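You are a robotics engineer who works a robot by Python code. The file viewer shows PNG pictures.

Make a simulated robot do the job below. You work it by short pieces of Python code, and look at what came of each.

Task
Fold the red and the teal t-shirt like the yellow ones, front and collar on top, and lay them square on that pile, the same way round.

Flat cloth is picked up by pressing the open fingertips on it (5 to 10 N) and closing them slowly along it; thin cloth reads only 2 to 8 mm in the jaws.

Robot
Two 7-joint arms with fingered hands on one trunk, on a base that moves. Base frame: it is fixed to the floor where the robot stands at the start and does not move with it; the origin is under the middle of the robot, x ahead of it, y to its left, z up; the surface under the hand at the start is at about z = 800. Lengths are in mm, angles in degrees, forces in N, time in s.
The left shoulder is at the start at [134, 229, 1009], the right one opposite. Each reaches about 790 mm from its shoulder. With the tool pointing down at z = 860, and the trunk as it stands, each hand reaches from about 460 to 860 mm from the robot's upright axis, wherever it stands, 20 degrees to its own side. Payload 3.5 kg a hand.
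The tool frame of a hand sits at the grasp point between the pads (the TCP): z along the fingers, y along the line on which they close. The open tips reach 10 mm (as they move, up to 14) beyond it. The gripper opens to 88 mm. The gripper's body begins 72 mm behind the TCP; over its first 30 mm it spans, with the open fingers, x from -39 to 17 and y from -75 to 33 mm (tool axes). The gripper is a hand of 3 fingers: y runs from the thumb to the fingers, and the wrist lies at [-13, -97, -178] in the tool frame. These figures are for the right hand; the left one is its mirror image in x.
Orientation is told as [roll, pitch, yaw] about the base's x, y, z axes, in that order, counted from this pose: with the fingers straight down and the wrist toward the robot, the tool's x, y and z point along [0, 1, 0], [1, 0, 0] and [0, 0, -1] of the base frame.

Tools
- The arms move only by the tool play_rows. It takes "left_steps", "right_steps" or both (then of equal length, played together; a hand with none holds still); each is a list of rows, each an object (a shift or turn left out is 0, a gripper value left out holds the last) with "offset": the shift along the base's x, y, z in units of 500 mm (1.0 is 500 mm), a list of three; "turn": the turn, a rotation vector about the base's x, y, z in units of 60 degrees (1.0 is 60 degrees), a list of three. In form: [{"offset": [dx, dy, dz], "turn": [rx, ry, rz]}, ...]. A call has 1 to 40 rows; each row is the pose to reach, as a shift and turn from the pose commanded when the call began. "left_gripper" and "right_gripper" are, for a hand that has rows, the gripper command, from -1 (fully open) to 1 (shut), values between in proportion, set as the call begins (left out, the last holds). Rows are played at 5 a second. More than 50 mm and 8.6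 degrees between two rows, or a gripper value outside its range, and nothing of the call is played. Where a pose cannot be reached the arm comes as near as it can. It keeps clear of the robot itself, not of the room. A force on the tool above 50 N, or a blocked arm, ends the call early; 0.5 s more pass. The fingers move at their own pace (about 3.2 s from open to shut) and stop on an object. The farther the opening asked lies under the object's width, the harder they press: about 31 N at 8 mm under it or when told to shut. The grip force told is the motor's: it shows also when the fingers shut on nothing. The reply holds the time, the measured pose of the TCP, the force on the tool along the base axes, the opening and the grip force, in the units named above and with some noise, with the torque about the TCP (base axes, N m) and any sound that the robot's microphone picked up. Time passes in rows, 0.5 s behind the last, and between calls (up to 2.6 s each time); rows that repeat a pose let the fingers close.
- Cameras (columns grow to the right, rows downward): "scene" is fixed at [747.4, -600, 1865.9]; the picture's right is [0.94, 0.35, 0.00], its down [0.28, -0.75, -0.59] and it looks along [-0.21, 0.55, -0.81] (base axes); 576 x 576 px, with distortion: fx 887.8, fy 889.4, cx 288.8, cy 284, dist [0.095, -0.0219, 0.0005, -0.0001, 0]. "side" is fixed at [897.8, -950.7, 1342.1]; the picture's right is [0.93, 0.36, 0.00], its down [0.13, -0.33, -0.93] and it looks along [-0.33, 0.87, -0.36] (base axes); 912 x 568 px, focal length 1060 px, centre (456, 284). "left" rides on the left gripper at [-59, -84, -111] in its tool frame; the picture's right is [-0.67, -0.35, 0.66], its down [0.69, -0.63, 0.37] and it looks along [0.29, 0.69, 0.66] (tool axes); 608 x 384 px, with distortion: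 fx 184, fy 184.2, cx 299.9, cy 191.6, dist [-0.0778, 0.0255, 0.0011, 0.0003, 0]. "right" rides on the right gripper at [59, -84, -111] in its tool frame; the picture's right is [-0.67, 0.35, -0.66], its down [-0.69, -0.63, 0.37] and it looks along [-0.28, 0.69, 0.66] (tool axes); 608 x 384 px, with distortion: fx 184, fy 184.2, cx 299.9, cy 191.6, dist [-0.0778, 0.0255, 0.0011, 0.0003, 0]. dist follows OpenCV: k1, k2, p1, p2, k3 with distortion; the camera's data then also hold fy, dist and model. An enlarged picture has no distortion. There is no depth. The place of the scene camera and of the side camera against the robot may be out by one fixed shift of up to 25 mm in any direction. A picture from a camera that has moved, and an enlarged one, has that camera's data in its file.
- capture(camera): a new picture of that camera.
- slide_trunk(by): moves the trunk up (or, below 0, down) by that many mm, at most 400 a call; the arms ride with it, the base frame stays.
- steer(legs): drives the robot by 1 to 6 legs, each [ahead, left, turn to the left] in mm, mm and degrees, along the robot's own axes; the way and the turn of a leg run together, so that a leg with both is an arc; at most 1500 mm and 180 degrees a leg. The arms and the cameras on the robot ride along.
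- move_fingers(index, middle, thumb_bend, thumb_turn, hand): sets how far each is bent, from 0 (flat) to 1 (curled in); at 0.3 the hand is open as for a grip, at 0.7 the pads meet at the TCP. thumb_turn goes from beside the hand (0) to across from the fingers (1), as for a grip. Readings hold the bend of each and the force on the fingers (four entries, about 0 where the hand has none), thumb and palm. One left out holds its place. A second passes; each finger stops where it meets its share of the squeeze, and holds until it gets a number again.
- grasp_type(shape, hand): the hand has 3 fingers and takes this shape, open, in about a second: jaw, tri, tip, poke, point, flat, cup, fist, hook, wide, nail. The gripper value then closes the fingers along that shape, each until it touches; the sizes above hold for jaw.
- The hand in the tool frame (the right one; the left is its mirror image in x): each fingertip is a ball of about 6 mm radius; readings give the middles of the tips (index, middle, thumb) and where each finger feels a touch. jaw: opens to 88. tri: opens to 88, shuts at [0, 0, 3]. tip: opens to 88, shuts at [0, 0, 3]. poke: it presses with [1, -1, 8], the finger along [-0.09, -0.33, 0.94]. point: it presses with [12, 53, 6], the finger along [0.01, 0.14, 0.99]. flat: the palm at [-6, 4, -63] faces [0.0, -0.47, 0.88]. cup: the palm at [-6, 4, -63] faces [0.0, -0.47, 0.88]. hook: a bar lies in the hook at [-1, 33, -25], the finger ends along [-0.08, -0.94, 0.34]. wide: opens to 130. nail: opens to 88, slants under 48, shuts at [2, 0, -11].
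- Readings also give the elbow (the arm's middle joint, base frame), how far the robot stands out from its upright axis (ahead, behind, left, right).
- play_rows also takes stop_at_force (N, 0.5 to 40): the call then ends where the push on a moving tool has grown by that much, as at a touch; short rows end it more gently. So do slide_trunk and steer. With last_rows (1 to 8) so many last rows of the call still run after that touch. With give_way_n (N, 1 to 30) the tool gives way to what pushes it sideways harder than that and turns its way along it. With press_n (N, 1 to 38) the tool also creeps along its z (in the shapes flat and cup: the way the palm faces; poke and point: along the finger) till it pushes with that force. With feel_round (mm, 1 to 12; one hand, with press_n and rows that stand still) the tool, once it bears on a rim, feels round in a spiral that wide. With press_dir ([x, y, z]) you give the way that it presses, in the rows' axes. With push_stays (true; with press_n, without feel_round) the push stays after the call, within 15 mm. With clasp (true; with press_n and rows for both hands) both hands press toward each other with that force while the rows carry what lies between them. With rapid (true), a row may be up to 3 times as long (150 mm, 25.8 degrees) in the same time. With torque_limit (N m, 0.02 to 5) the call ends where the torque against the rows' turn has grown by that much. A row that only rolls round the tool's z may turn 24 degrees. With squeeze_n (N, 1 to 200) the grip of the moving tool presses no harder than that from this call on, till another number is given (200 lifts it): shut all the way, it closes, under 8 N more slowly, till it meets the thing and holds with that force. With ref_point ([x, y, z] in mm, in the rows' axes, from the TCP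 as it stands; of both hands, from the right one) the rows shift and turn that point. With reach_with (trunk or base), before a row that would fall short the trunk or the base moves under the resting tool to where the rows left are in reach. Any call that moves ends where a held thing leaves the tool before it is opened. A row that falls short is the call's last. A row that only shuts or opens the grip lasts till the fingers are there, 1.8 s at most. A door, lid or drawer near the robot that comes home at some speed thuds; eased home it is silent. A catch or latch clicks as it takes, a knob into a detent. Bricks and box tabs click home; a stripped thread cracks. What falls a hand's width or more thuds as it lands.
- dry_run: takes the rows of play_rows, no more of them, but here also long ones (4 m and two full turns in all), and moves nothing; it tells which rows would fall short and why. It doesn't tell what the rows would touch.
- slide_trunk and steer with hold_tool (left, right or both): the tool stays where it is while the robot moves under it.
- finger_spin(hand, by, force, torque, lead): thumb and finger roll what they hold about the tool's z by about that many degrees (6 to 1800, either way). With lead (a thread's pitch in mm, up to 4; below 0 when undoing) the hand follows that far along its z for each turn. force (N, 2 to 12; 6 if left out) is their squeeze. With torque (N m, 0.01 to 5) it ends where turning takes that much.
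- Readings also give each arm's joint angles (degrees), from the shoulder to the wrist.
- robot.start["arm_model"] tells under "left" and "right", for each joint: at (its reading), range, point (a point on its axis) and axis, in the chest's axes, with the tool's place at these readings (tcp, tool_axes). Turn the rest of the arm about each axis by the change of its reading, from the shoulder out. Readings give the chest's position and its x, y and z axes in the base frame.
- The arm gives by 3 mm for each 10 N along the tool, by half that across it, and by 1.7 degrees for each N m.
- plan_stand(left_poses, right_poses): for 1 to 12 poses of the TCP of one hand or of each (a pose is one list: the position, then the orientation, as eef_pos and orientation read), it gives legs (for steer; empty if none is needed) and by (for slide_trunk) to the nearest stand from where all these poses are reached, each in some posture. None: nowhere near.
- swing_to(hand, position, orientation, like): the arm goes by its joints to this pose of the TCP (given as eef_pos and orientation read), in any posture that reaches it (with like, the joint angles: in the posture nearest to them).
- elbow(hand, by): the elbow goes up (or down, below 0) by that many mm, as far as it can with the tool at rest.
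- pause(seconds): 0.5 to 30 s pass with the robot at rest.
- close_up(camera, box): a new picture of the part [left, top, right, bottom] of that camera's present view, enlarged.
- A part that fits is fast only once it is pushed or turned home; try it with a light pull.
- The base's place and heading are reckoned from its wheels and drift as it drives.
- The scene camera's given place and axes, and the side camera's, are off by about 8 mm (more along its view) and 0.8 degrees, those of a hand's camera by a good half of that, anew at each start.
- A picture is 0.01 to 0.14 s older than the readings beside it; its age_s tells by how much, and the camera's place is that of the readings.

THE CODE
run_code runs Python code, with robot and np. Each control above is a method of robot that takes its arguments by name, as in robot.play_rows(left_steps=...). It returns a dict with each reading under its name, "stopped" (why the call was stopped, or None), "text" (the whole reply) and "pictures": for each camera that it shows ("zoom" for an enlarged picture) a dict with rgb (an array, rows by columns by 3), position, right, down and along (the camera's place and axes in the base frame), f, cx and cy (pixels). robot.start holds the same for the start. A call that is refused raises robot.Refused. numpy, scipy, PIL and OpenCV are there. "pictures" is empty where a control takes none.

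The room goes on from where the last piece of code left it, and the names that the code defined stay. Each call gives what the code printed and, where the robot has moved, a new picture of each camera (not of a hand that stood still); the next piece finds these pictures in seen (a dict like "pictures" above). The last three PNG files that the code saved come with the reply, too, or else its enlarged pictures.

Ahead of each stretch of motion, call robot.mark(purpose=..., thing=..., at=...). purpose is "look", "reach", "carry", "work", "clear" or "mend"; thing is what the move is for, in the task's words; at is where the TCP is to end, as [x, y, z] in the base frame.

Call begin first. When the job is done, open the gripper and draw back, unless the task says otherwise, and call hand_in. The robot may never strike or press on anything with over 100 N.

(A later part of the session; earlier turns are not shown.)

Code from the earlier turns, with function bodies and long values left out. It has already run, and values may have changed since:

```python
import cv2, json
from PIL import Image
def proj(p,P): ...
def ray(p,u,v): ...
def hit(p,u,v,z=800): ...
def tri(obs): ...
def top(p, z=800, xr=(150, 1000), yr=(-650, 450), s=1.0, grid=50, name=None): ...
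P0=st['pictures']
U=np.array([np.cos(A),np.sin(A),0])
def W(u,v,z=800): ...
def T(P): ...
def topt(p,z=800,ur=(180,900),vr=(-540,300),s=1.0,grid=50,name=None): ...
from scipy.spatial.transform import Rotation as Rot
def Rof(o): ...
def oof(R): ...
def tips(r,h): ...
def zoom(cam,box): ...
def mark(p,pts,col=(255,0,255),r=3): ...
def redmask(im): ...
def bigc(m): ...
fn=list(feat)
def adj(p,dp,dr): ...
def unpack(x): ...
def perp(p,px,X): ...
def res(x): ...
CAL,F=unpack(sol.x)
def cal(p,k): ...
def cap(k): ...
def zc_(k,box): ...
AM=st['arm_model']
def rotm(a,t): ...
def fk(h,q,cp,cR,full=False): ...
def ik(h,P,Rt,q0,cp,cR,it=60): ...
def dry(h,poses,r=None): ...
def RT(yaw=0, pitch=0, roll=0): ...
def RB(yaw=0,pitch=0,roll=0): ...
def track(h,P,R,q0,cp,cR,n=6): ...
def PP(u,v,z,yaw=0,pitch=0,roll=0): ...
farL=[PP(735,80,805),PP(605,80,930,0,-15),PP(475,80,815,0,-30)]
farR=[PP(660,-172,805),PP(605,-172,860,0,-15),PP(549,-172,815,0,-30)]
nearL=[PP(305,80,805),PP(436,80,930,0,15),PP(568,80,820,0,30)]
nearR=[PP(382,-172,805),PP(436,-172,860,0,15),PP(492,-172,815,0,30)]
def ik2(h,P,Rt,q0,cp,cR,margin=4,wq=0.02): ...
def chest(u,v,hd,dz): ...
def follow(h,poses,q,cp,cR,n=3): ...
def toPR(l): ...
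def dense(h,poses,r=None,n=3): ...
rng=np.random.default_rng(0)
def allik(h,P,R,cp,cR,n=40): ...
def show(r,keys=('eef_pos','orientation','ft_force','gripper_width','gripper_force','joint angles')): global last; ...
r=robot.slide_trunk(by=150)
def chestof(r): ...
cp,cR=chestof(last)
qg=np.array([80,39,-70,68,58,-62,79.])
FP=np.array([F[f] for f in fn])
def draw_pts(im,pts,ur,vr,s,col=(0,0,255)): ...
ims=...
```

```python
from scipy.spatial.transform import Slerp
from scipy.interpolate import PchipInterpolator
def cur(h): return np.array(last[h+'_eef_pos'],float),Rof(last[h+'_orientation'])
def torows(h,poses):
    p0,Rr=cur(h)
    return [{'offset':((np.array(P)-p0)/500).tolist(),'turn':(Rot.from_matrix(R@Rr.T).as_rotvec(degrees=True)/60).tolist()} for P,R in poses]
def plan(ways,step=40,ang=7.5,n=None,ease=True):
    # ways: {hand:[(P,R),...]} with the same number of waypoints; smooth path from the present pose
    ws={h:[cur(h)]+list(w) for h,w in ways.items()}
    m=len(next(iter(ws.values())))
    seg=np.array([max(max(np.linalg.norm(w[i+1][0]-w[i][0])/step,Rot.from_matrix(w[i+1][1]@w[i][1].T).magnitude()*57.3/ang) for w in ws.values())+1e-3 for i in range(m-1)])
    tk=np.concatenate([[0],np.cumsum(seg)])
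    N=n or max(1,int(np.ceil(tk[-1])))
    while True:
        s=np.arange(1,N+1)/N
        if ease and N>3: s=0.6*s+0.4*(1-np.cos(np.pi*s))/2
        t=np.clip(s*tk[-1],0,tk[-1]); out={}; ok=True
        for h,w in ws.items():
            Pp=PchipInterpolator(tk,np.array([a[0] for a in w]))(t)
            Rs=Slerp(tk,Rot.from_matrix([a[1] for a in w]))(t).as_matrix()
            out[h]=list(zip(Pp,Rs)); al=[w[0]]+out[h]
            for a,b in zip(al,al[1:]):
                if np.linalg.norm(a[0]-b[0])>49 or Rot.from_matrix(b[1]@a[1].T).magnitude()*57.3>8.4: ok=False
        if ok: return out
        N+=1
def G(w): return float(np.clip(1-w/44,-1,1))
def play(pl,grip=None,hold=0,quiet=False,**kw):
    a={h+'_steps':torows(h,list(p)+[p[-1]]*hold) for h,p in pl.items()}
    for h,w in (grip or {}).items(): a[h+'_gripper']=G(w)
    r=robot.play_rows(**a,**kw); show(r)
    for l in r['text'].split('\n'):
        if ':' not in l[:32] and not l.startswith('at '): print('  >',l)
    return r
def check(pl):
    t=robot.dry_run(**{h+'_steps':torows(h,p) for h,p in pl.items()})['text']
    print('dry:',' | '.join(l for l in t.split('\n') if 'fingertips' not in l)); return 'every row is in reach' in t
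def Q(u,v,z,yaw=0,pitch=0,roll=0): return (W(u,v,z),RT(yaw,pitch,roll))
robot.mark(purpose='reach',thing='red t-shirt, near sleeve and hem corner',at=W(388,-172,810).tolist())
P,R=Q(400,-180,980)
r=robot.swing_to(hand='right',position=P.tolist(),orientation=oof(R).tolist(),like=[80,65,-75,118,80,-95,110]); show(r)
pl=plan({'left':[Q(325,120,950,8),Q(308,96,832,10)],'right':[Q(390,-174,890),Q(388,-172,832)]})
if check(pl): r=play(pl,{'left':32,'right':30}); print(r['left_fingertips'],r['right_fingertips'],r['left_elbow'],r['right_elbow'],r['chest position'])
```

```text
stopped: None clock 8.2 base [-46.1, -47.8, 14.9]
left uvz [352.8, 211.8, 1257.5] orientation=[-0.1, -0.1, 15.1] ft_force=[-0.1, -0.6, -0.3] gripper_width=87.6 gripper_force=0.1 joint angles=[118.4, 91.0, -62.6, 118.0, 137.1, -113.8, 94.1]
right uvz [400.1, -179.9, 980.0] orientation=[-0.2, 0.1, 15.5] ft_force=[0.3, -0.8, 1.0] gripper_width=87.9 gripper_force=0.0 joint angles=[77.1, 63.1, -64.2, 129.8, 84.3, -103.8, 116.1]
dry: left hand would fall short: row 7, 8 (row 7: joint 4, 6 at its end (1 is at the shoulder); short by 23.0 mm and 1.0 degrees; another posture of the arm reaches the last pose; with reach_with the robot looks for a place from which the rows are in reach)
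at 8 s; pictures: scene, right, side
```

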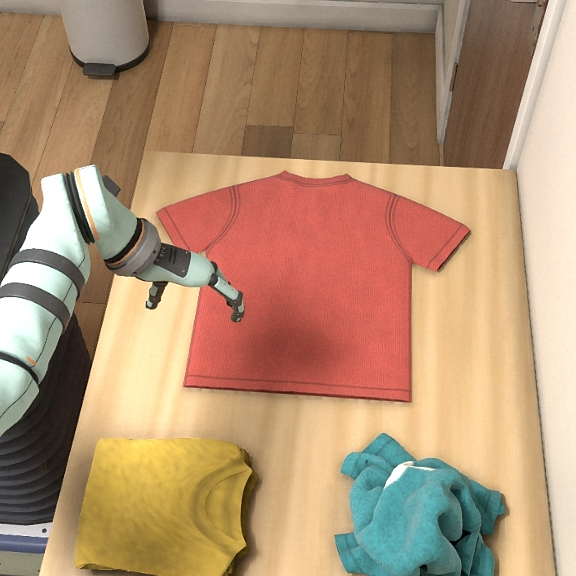

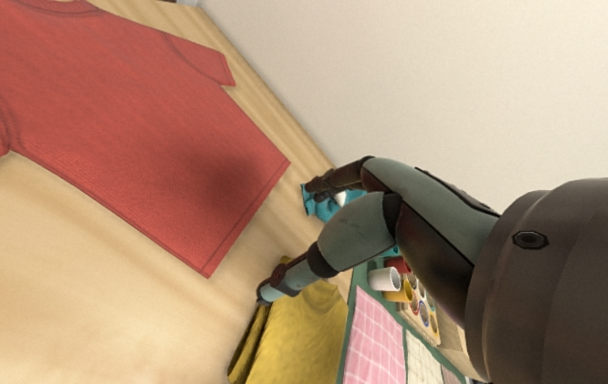

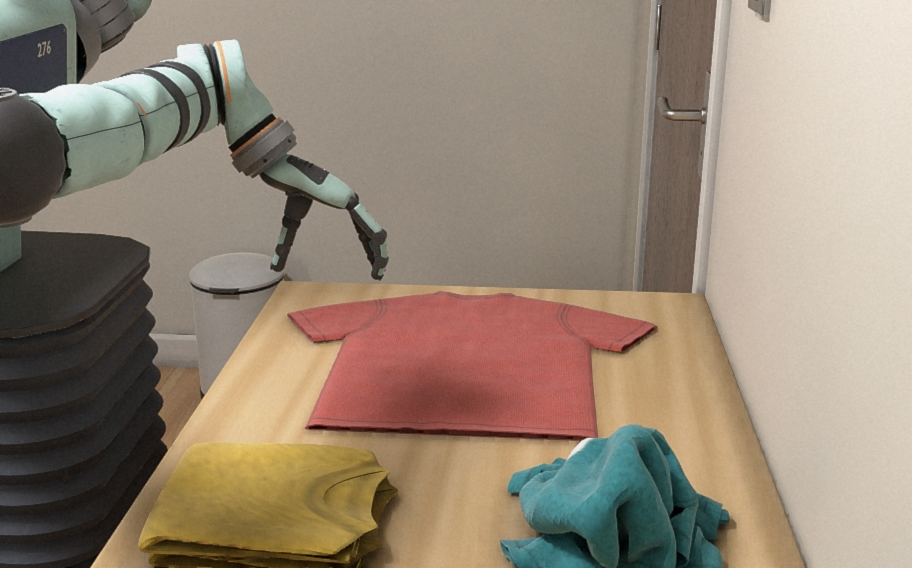

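```python
pl=plan({'left':[Q(385,140,1020,0,5),Q(335,104,890,5,3),Q(308,96,832,5)],'right':[Q(394,-176,915),Q(389,-173,862),Q(388,-172,832)]})
full={'left':pl['left']+[Q(308,96,812,5),Q(325,96,812,5),Q(345,96,860,4,4),Q(436,96,905,0,12),Q(520,96,850,-4,20),Q(545,96,820,-5,22),Q(590,96,822,-5,15)],
      'right':pl['right']+[Q(388,-172,812),Q(403,-172,812),Q(410,-172,825,0,4),Q(436,-172,840,0,12),Q(460,-172,830,0,20),Q(470,-172,818,0,22),Q(510,-172,822,0,15)]}
if check(full):
    r=play(pl,{'left':32,'right':30}); print(r['left_fingertips'],r['right_fingertips'],r['left_elbow'],r['right_elbow'],r['chest position'])
```

```text
dry: every row is in reach
stopped: None clock 11.7 base [-46.1, -47.8, 14.9]
left uvz [306.4, 95.9, 834.0] orientation=[0.0, 0.1, 21.0] ft_force=[0.0, 0.3, 0.5] gripper_width=30.5 gripper_force=0.1 joint angles=[70.1, 52.6, -92.5, 137.5, 59.5, -111.6, 149.7]
right uvz [388.2, -172.7, 832.2] orientation=[0.2, 0.0, 15.8] ft_force=[0.1, -1.3, 1.6] gripper_width=29.7 gripper_force=0.1 joint angles=[58.8, 54.0, -72.6, 123.2, 54.3, -94.2, 115.2]
  > left joints allow a turn about the tool's z of: [240.0, -10.0]
  > right joints allow a turn about the tool's z of: [40.0, -60.0]
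[[-5.1, 22.1, 4.4], [8.6, 21.8, 3.2], [0.5, -22.6, 2.8]] [[5.4, 21.0, 2.8], [-8.9, 20.1, 3.1], [-0.4, -20.9, 2.3]] [142.0, 427.0, 1091.0] [334.0, -384.0, 1060.0] [-36.0, -43.5, 1158.4]
at 12 s; pictures: scene, right, left, side
```

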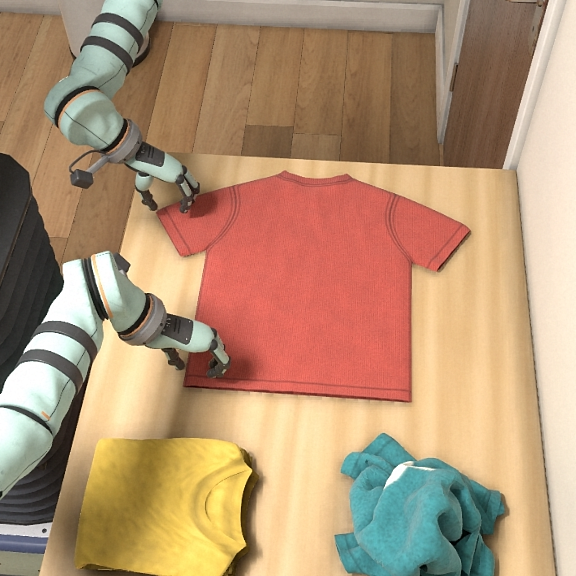

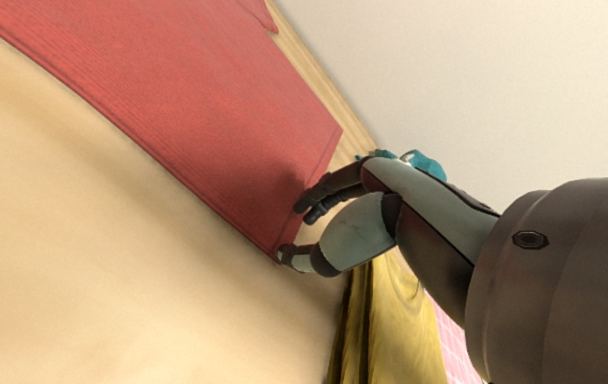

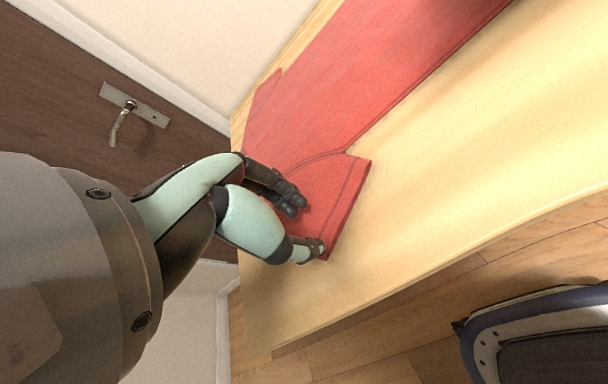

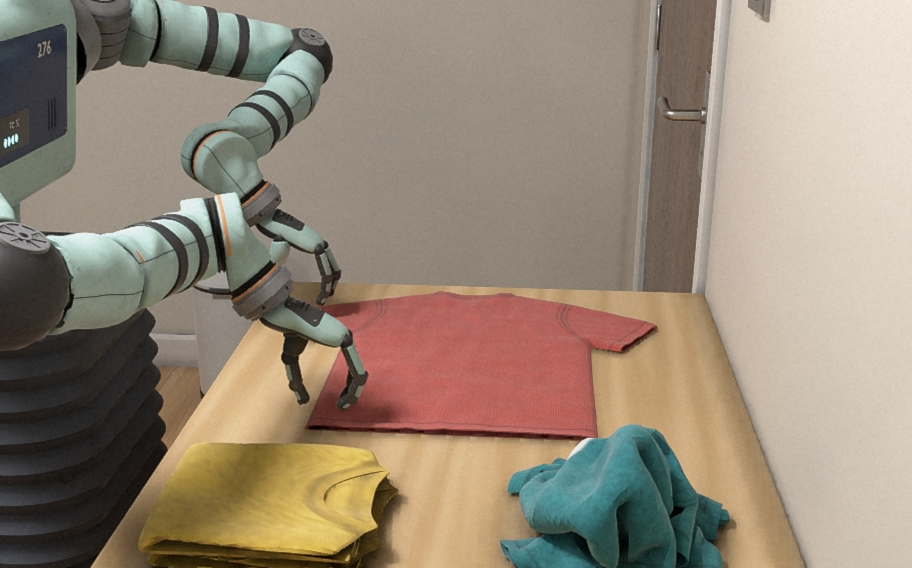

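```python
pl=plan({'left':[Q(308,96,813,5)],'right':[Q(388,-172,813)]},n=3)
r=play(pl)
r=play({h:[cur(h)]*5 for h in('left','right')},press_n=7)
print(r['left_finger forces'],r['right_finger forces'],T(tips(r,'left')[0]),[T(t).round(1) for t in tips(r,'right')])
def around(cam,P,hw=45):
    p=cal(P0[cam],cam) if cam in('scene','side') else cap(cam)
    q=proj(p,P); H,Wd=p['rgb'].shape[:2]; hx=hw*Wd/H
    l=np.clip(q[0]-hx,0,Wd-2*hx); t=np.clip(q[1]-hw,0,H-2*hw)
    return zc_(cam,[l,t,l+2*hx,t+2*hw])
def handviews(name='a.png',hands=('left','right'),side=True):
    rows=[]
    for h in hands:
        P=cur(h)[0]; tp=tips(last,h)
        a=mark(around(h,P,55),tp,r=2); b=cv2.resize(mark(around('side',P,50),tp,r=2),(616,384),interpolation=cv2.INTER_AREA)
        rows.append(np.hstack([a,b]))
    Image.fromarray(np.vstack(rows)).save(name)
handviews()
```

```text
stopped: None clock 12.9 base [-46.1, -47.8, 14.9]
left uvz [307.9, 95.4, 812.6] orientation=[0.0, 0.2, 20.5] ft_force=[0.2, 0.0, 1.1] gripper_width=31.1 gripper_force=0.0 joint angles=[68.4, 51.4, -94.6, 134.5, 54.8, -108.3, 148.1]
right uvz [388.0, -172.0, 813.2] orientation=[0.2, 0.0, 15.8] ft_force=[-0.1, -0.8, 1.1] gripper_width=29.7 gripper_force=0.0 joint angles=[56.9, 52.6, -73.6, 121.0, 50.8, -92.2, 114.6]
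  > left joints allow a turn about the tool's z of: [250.0, -20.0]
  > right joints allow a turn about the tool's z of: [40.0, -60.0]
stopped: None clock 14.1 base [-46.1, -47.8, 14.9]
left uvz [308.3, 95.6, 811.5] orientation=[0.0, -0.1, 20.5] ft_force=[0.8, 0.9, 6.9] gripper_width=30.8 gripper_force=0.1 joint angles=[68.1, 51.3, -94.6, 134.2, 54.1, -108.2, 147.9]
right uvz [388.0, -171.9, 811.4] orientation=[0.2, -0.4, 15.8] ft_force=[0.1, -0.9, 6.9] gripper_width=30.8 gripper_force=0.1 joint angles=[56.6, 52.4, -73.7, 120.7, 50.0, -91.9, 114.5]
  > left joints allow a turn about the tool's z of: [250.0, -20.0]
  > right joints allow a turn about the tool's z of: [40.0, -60.0]
[0.0, 0.1, 0.1, 0.0, 0.0, 0.1] [0.0, 0.0, 0.0, 0.0, 0.1, 0.1] [330.74044054  92.41454722 807.13857846] [array([ 409. , -166.4,  808.8]), array([ 409.1, -180.9,  808.7]), array([ 365.8, -172.2,  808.8])]
at 14 s; pictures: scene, right, left, side, a.png
```

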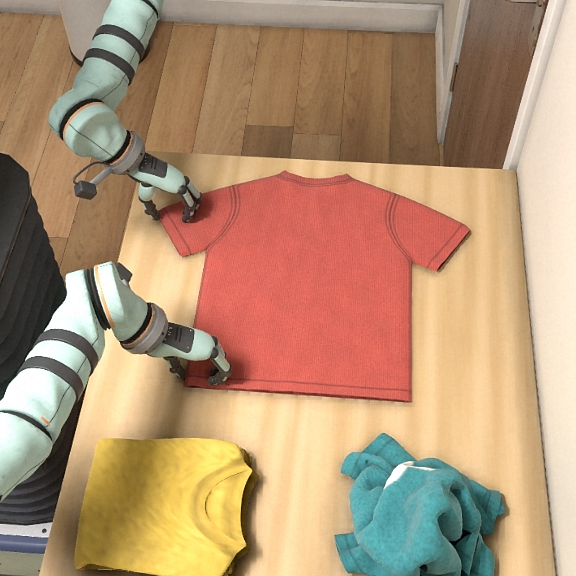

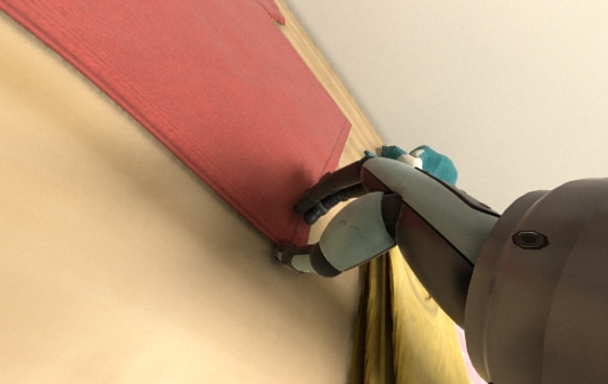

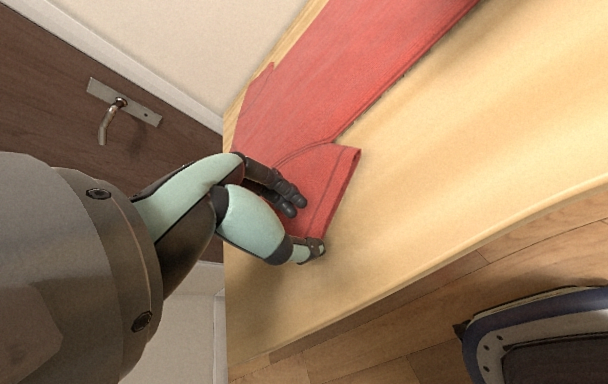

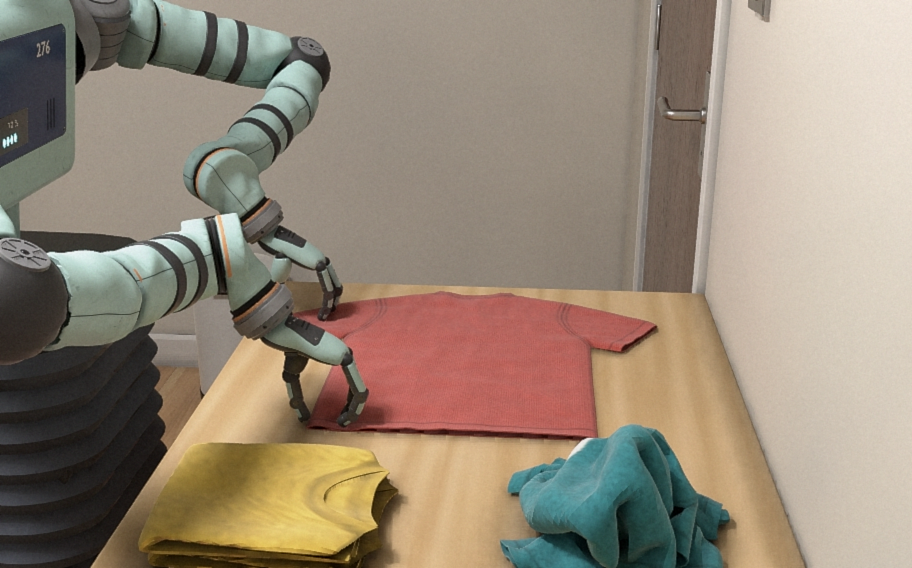

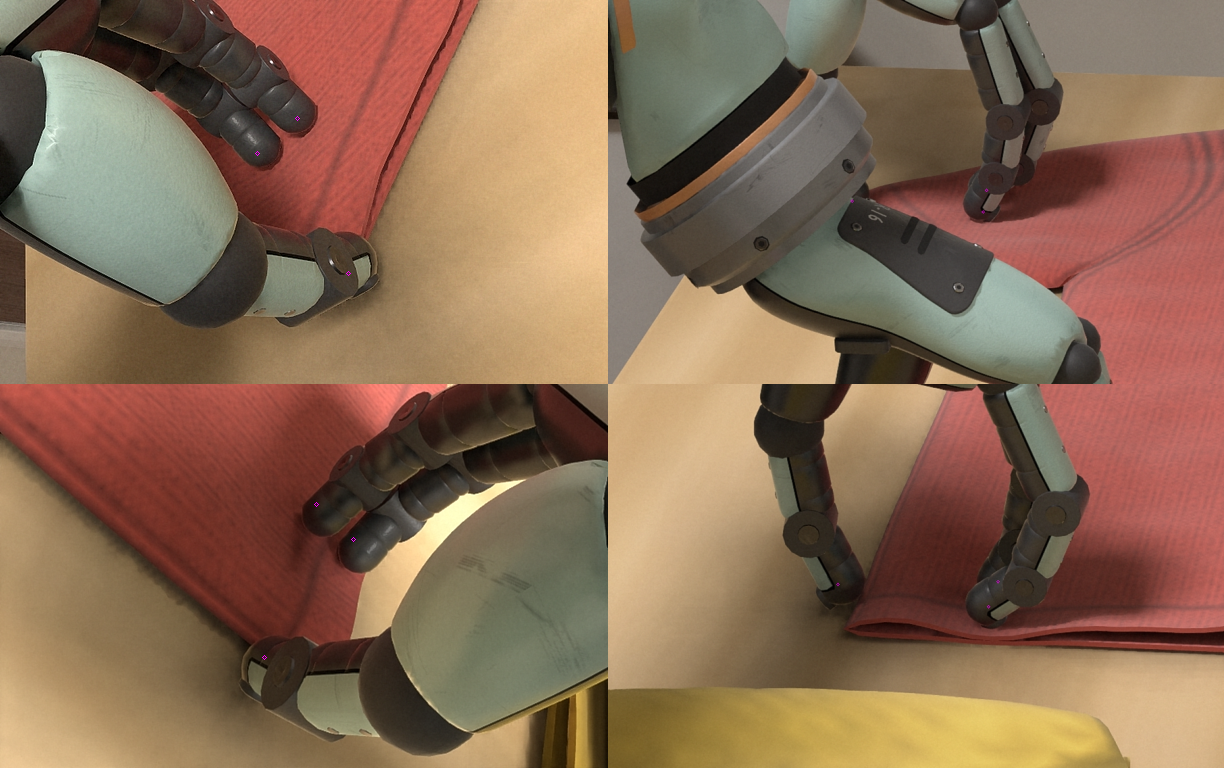

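```python
def pinch(shifts,n=5,hold=3,press=7,grip=0,**kw):
    pl={}
    for h,d in shifts.items():
        P,R=cur(h); pl[h]=[(P+np.array(d)*min(1,(i+1)/n),R) for i in range(n+hold)]
    r=play(pl,{h:grip for h in shifts},press_n=press,**kw)
    for h in shifts: print(h,r[h+'_finger forces'],r[h+'_fingertips'])
    return r
r=pinch({'left':14*U,'right':14*U})
handviews()
```

```text
stopped: None clock 16.3 base [-46.2, -47.8, 14.9]
left uvz [322.8, 96.2, 811.4] orientation=[0.0, 0.0, 20.5] ft_force=[-0.8, -0.5, 5.8] gripper_width=0.0 gripper_force=31.1 joint angles=[68.9, 51.8, -93.8, 131.9, 54.0, -104.7, 144.8]
right uvz [401.8, -171.1, 811.9] orientation=[0.2, -0.1, 15.8] ft_force=[-0.9, -1.7, 5.9] gripper_width=0.0 gripper_force=31.2 joint angles=[57.7, 51.8, -73.1, 117.9, 50.8, -89.9, 112.2]
  > left joints allow a turn about the tool's z of: [250.0, -20.0]
  > right joints allow a turn about the tool's z of: [50.0, -60.0]
left [0.0, 0.0, 0.1, 0.1, 0.1, 0.0] [[-6.2, 2.7, 3.7], [8.9, 1.7, 2.9], [0.1, -6.6, 4.5]]
right [0.1, 0.0, 0.0, 0.0, 0.0, 0.1] [[5.6, 2.2, 2.7], [-8.7, 2.4, 2.1], [-0.1, -8.9, 3.4]]
at 17 s; pictures: scene, right, left, side, a.png
```

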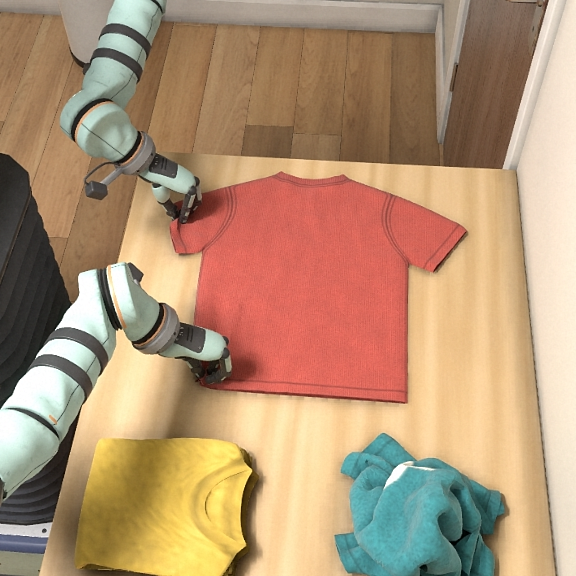

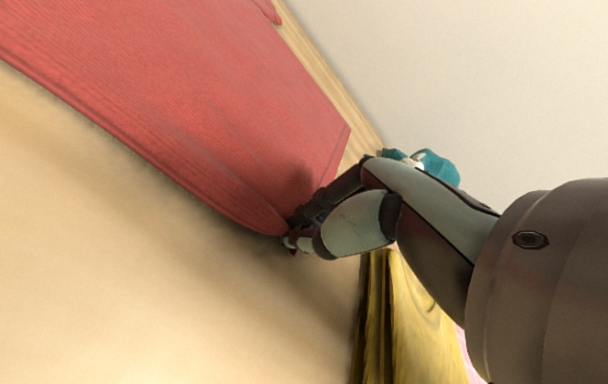

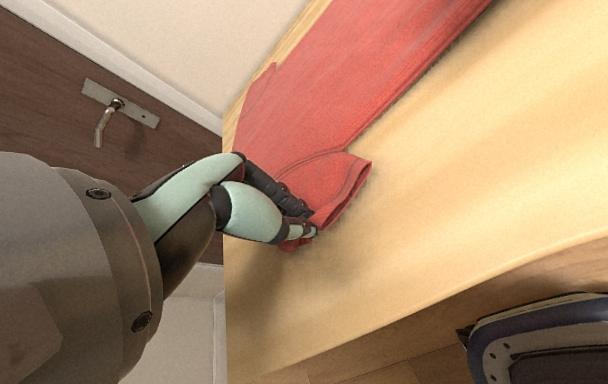

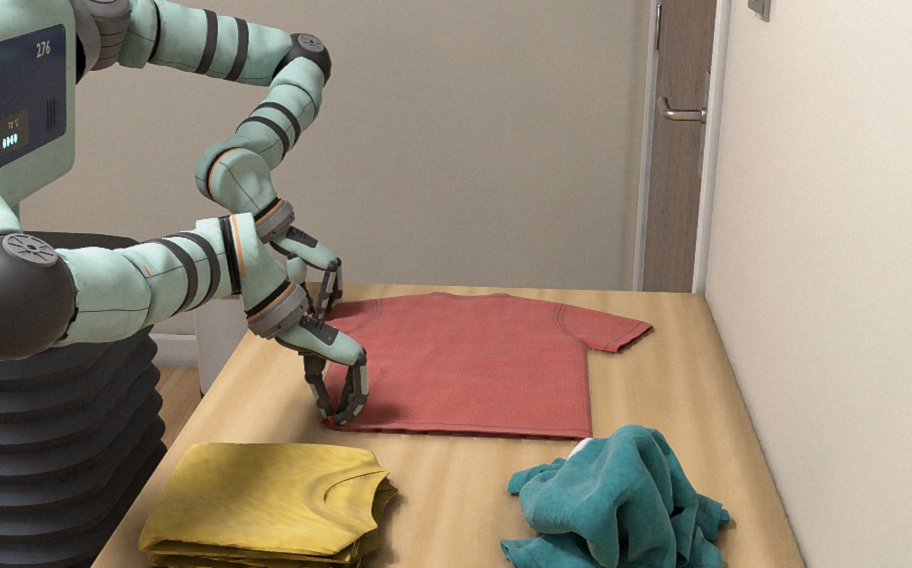

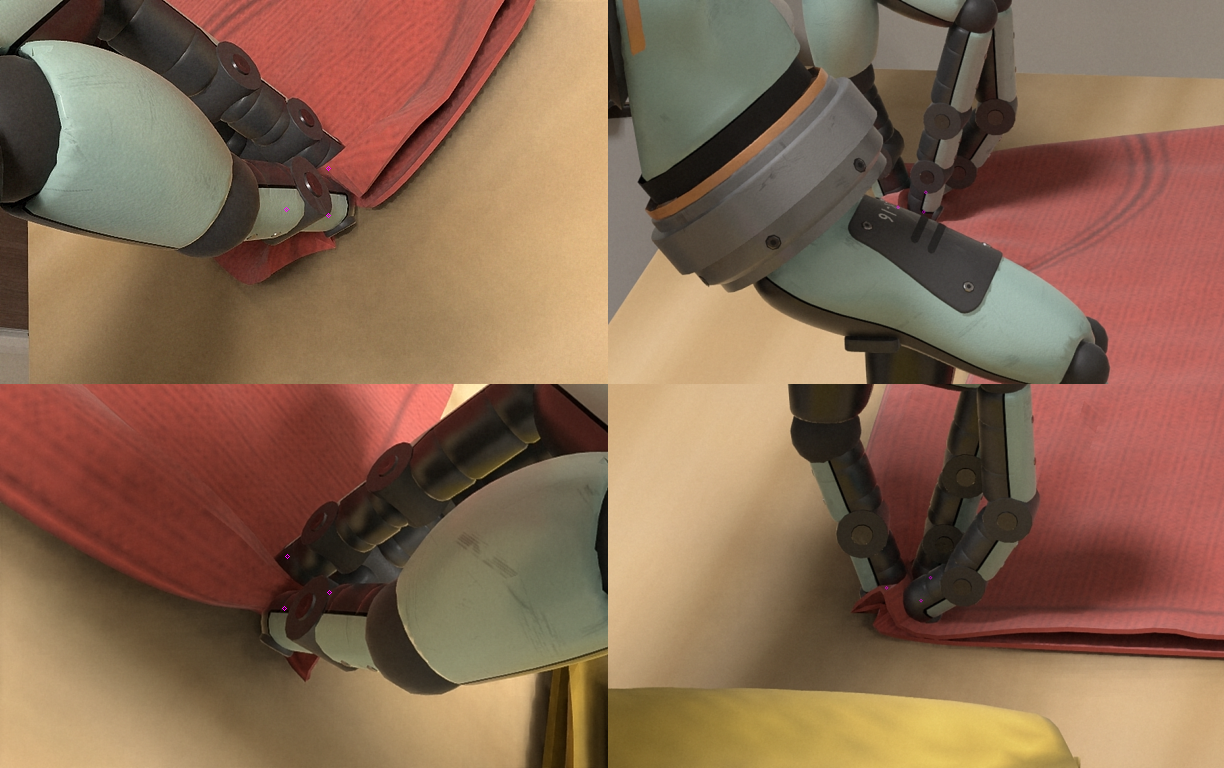

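```python
def tv(name='b.png',z=804,ur=(230,850),vr=(-480,260),s=1.3,pts=None,cam='scene'):
    im=topt(cap(cam),z=z,ur=ur,vr=vr,s=s)
    if pts is not None: draw_pts(im,pts,ur,vr,s)
    Image.fromarray(im).save(name); return im
robot.mark(purpose='work',thing='red t-shirt, near side fold',at=W(431,96,910).tolist())
pl=plan({'left':[Q(335,96,850,4,3),Q(375,96,892,2,8),Q(431,96,908,0,12)],
         'right':[Q(405,-171,822,0,3),Q(415,-171,833,0,8),Q(431,-171,838,0,12)]},step=22)
if check(pl): r=play(pl)
tv(); handviews()
```

```text
dry: every row is in reach
stopped: None clock 18.7 base [-46.2, -47.8, 14.9]
left uvz [430.7, 95.8, 906.0] orientation=[0.1, 12.0, 15.8] ft_force=[-0.2, 0.0, -0.7] gripper_width=0.0 gripper_force=31.0 joint angles=[83.3, 56.7, -80.4, 112.7, 85.1, -86.6, 106.0]
right uvz [430.5, -171.8, 836.4] orientation=[-0.1, 12.0, 15.6] ft_force=[-1.8, -1.1, -1.9] gripper_width=0.0 gripper_force=30.8 joint angles=[65.8, 50.7, -70.1, 107.4, 73.4, -89.0, 100.3]
  > left joints allow a turn about the tool's z of: [140.0, -90.0]
  > right joints allow a turn about the tool's z of: [100.0, -160.0]
at 19 s; pictures: scene, right, left, side, b.png, a.png
```

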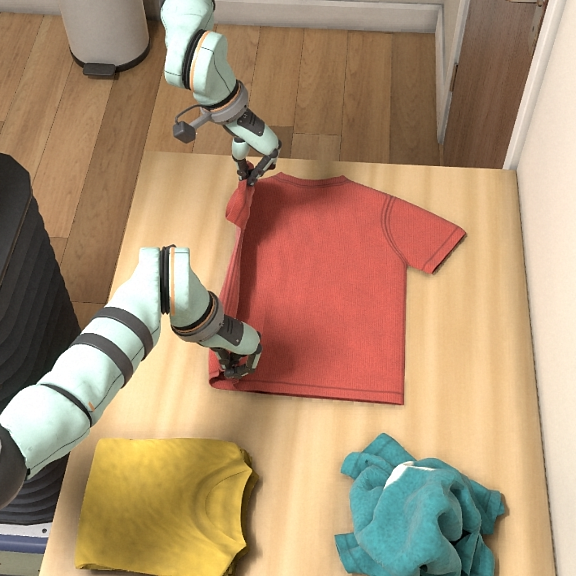

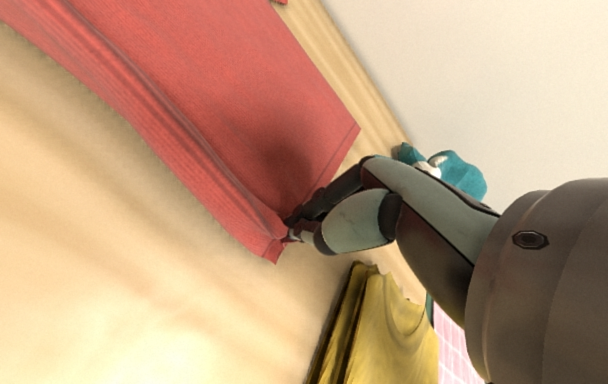

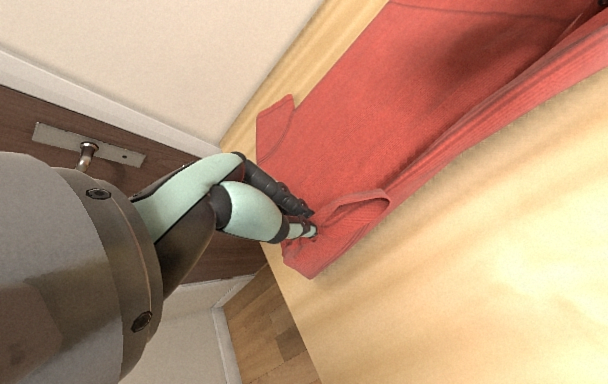

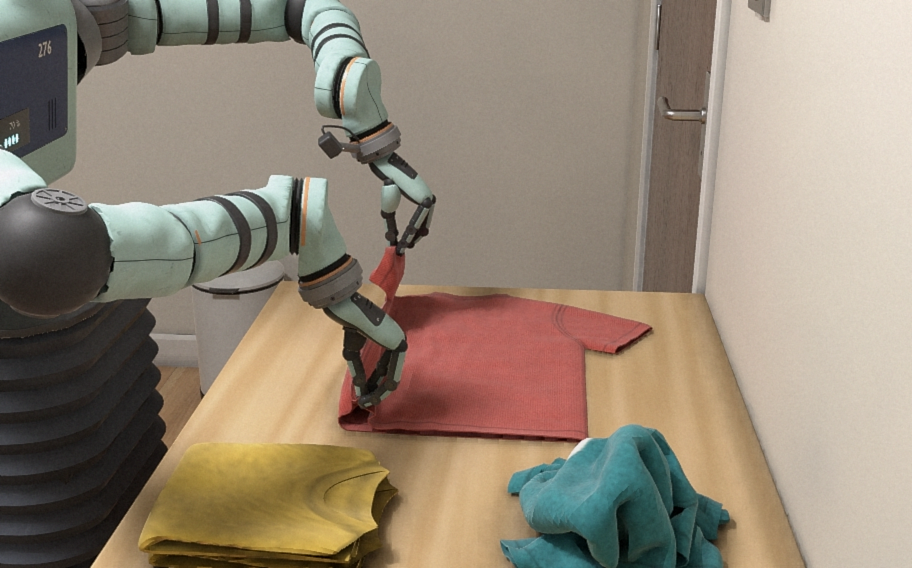

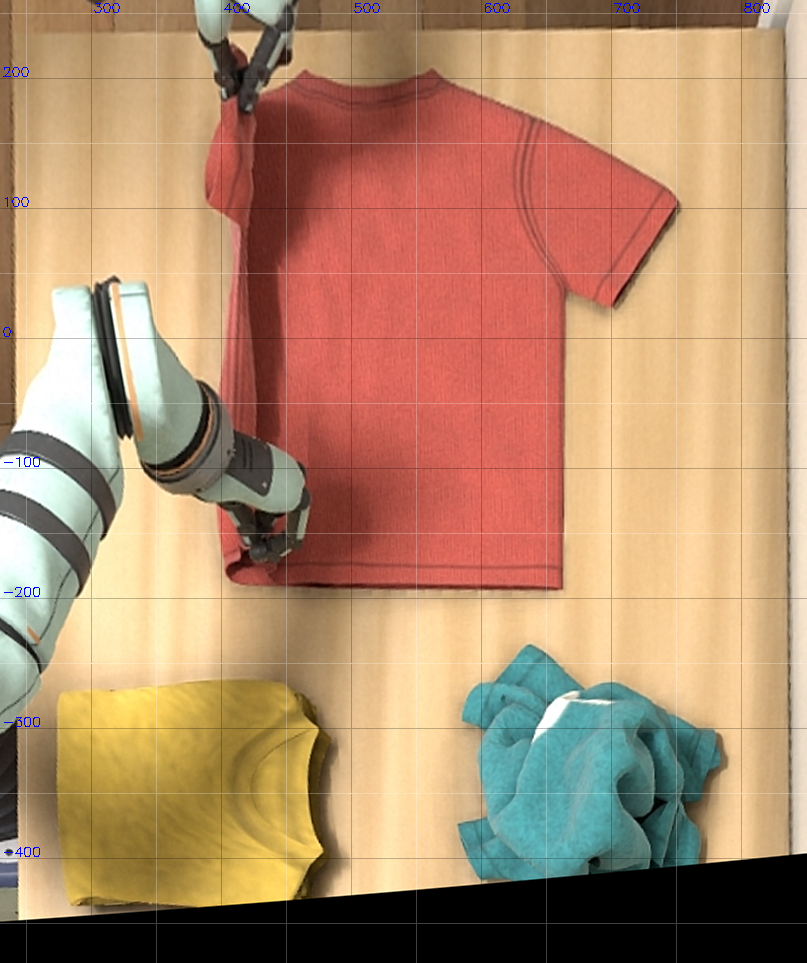

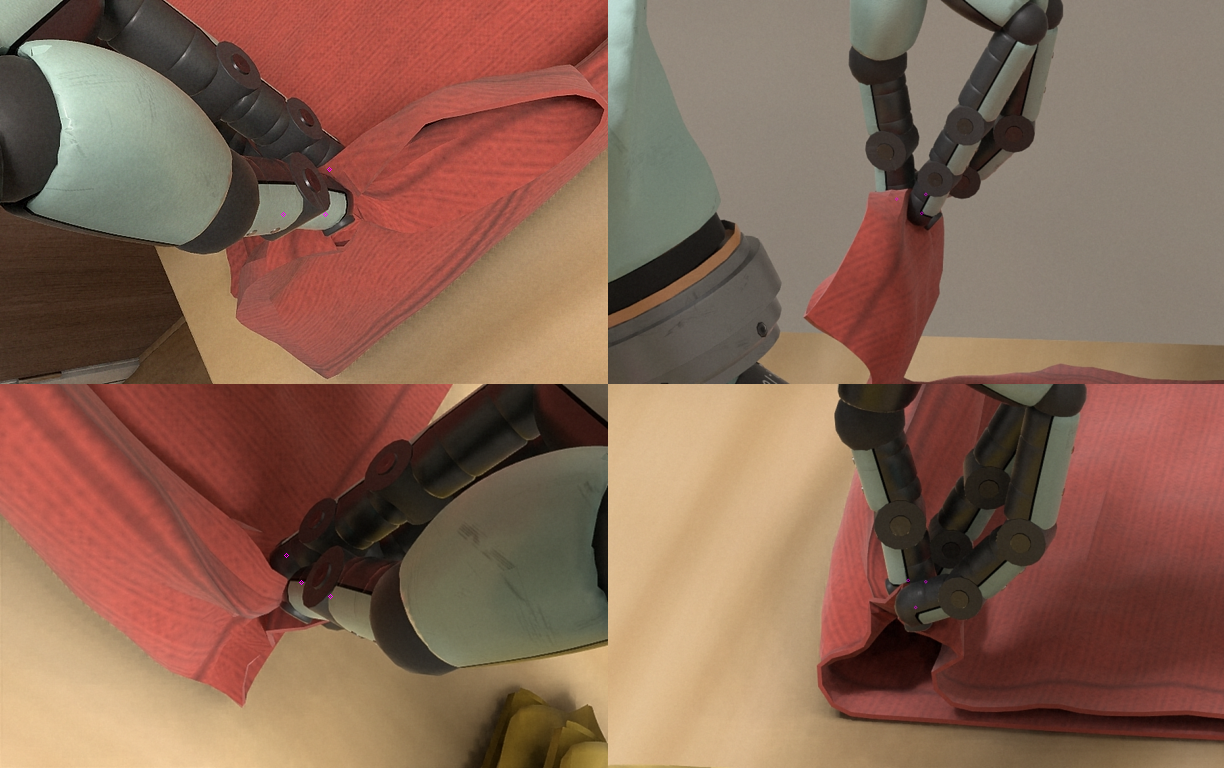

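```python
pl=plan({'left':[Q(485,96,892,-2,16),Q(528,96,855,-4,20),Q(546,96,824,-5,22)],
         'right':[Q(452,-172,838,0,16),Q(470,-172,830,0,20),Q(478,-172,821,0,22)]},step=22)
if check(pl): r=play(pl)
tv(); handviews()
```

```text
dry: every row is in reach
stopped: None clock 21.0 base [-46.1, -47.8, 14.9]
left uvz [546.0, 95.7, 823.2] orientation=[-0.3, 22.1, 10.6] ft_force=[-0.7, -1.6, 0.6] gripper_width=0.0 gripper_force=30.8 joint angles=[78.3, 35.1, -76.3, 61.7, 94.6, -76.1, 62.8]
right uvz [478.4, -172.3, 820.8] orientation=[-0.3, 22.0, 15.6] ft_force=[0.3, -0.8, 0.0] gripper_width=0.0 gripper_force=30.9 joint angles=[69.5, 42.6, -68.9, 84.9, 86.4, -87.0, 83.2]
  > left joints allow a turn about the tool's z of: [50.0, -60.0]
  > right joints allow a turn about the tool's z of: [90.0, -90.0]
at 22 s; pictures: scene, right, left, side, b.png, a.png
```

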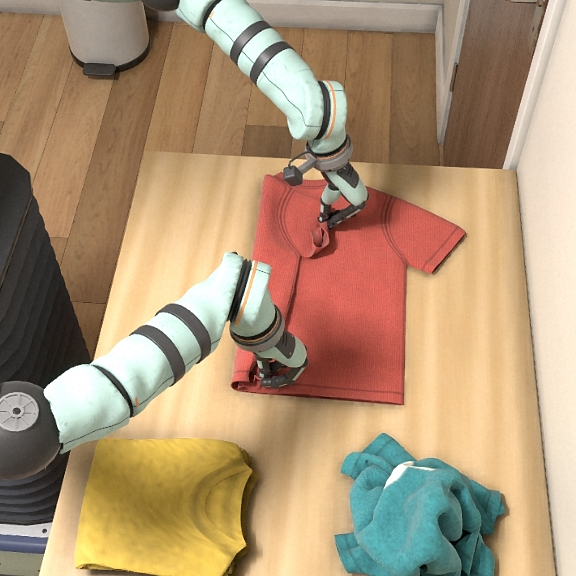

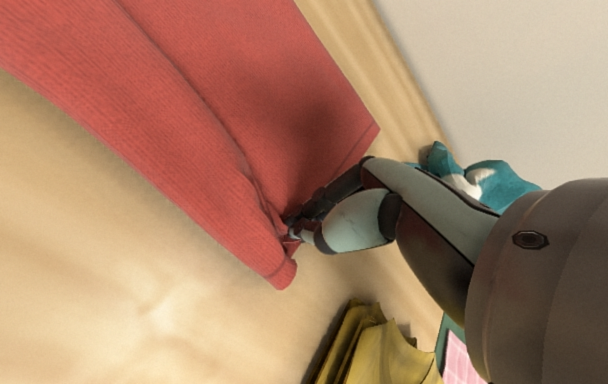

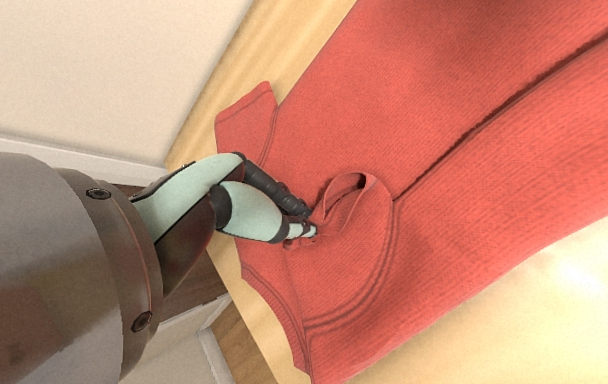

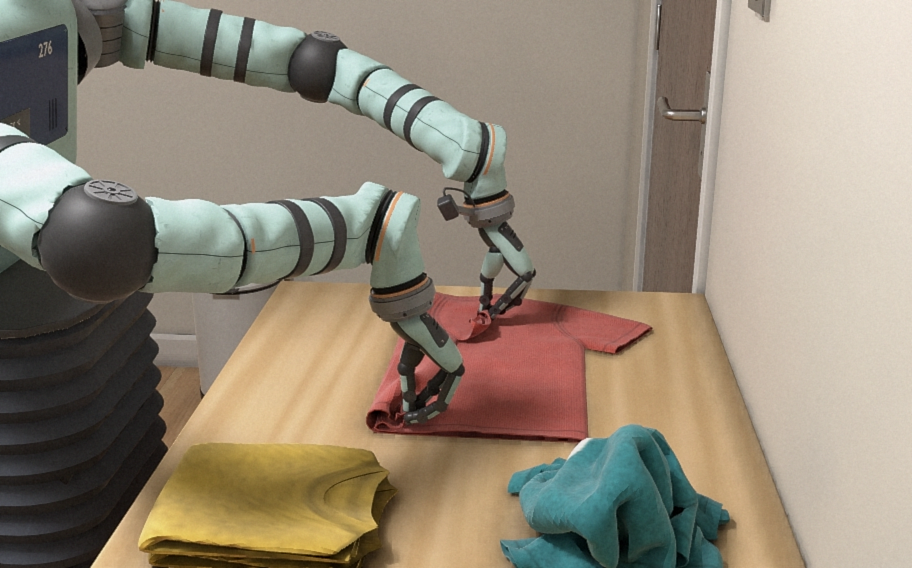

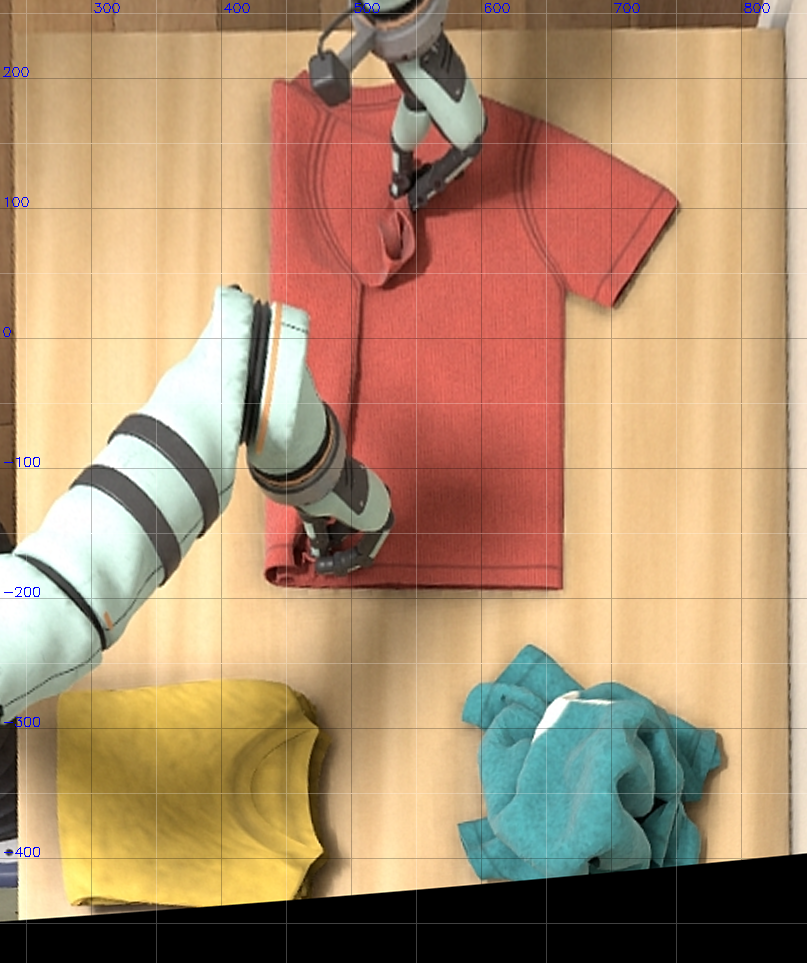

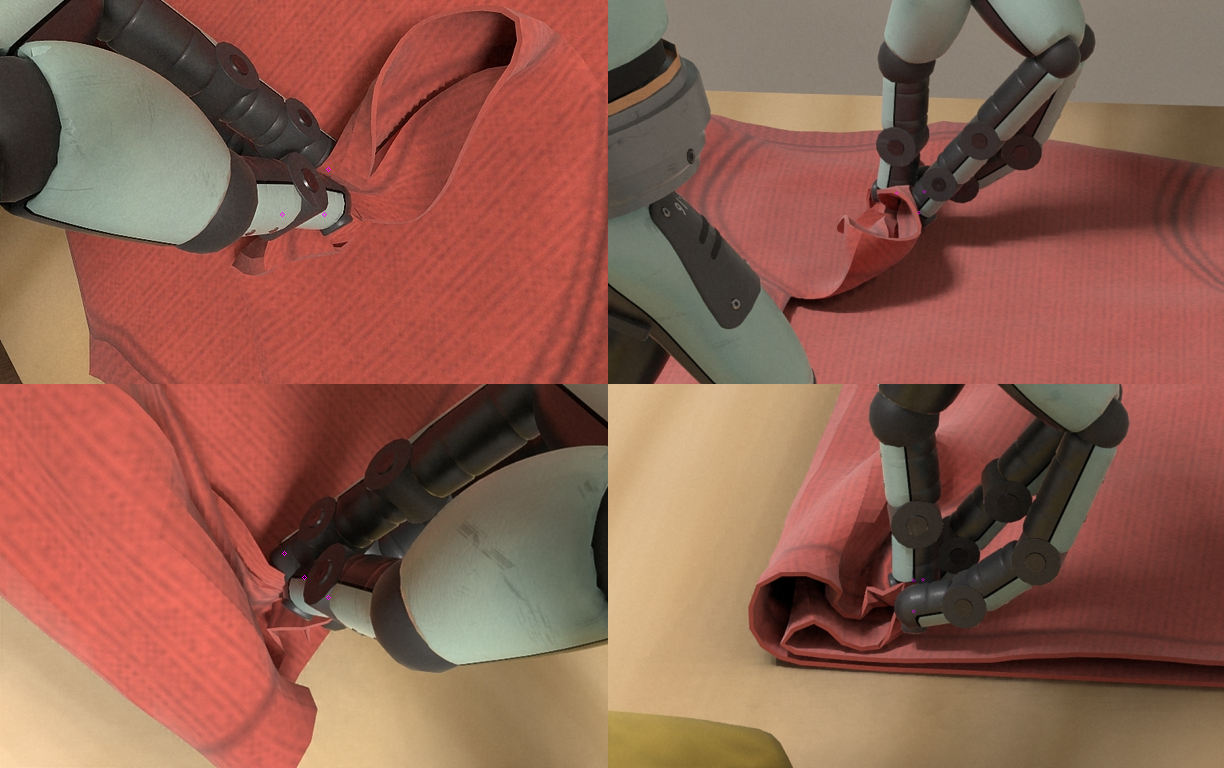

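```python
robot.mark(purpose='clear',thing='red t-shirt, near side fold',at=W(600,96,880).tolist())
pl={'left':[Q(547,96,823,-5,21),Q(552,96,824,-5,19),Q(561,96,824,-4,16),Q(572,96,825,-3,13),Q(584,96,827,-2,10),Q(596,96,834,-1,6),Q(606,96,852,0,2),Q(612,96,880,0,0)],
    'right':[Q(479,-172,821,0,21),Q(484,-172,822,0,19),Q(493,-172,823,0,16),Q(504,-172,824,0,13),Q(516,-172,826,0,10),Q(530,-172,833,0,6),Q(548,-172,852,0,2),Q(565,-172,880,0,0)]}
if check(pl): r=play(pl,{'left':30,'right':30})
tv(); handviews()
```

```text
dry: every row is in reach
stopped: None clock 23.7 base [-46.2, -47.8, 14.9]
left uvz [612.2, 95.8, 879.5] orientation=[0.3, 0.0, 15.6] ft_force=[-0.7, -0.2, 0.4] gripper_width=30.8 gripper_force=0.1 joint angles=[81.8, 38.8, -78.0, 68.6, 71.2, -64.8, 77.8]
right uvz [565.2, -171.7, 879.5] orientation=[0.3, 0.2, 15.8] ft_force=[0.4, -0.9, -0.4] gripper_width=30.5 gripper_force=0.1 joint angles=[71.6, 42.8, -65.0, 83.7, 65.6, -76.9, 83.0]
  > left joints allow a turn about the tool's z of: [70.0, -60.0]
  > right joints allow a turn about the tool's z of: [90.0, -90.0]
at 24 s; pictures: scene, right, left, side, b.png, a.png
```

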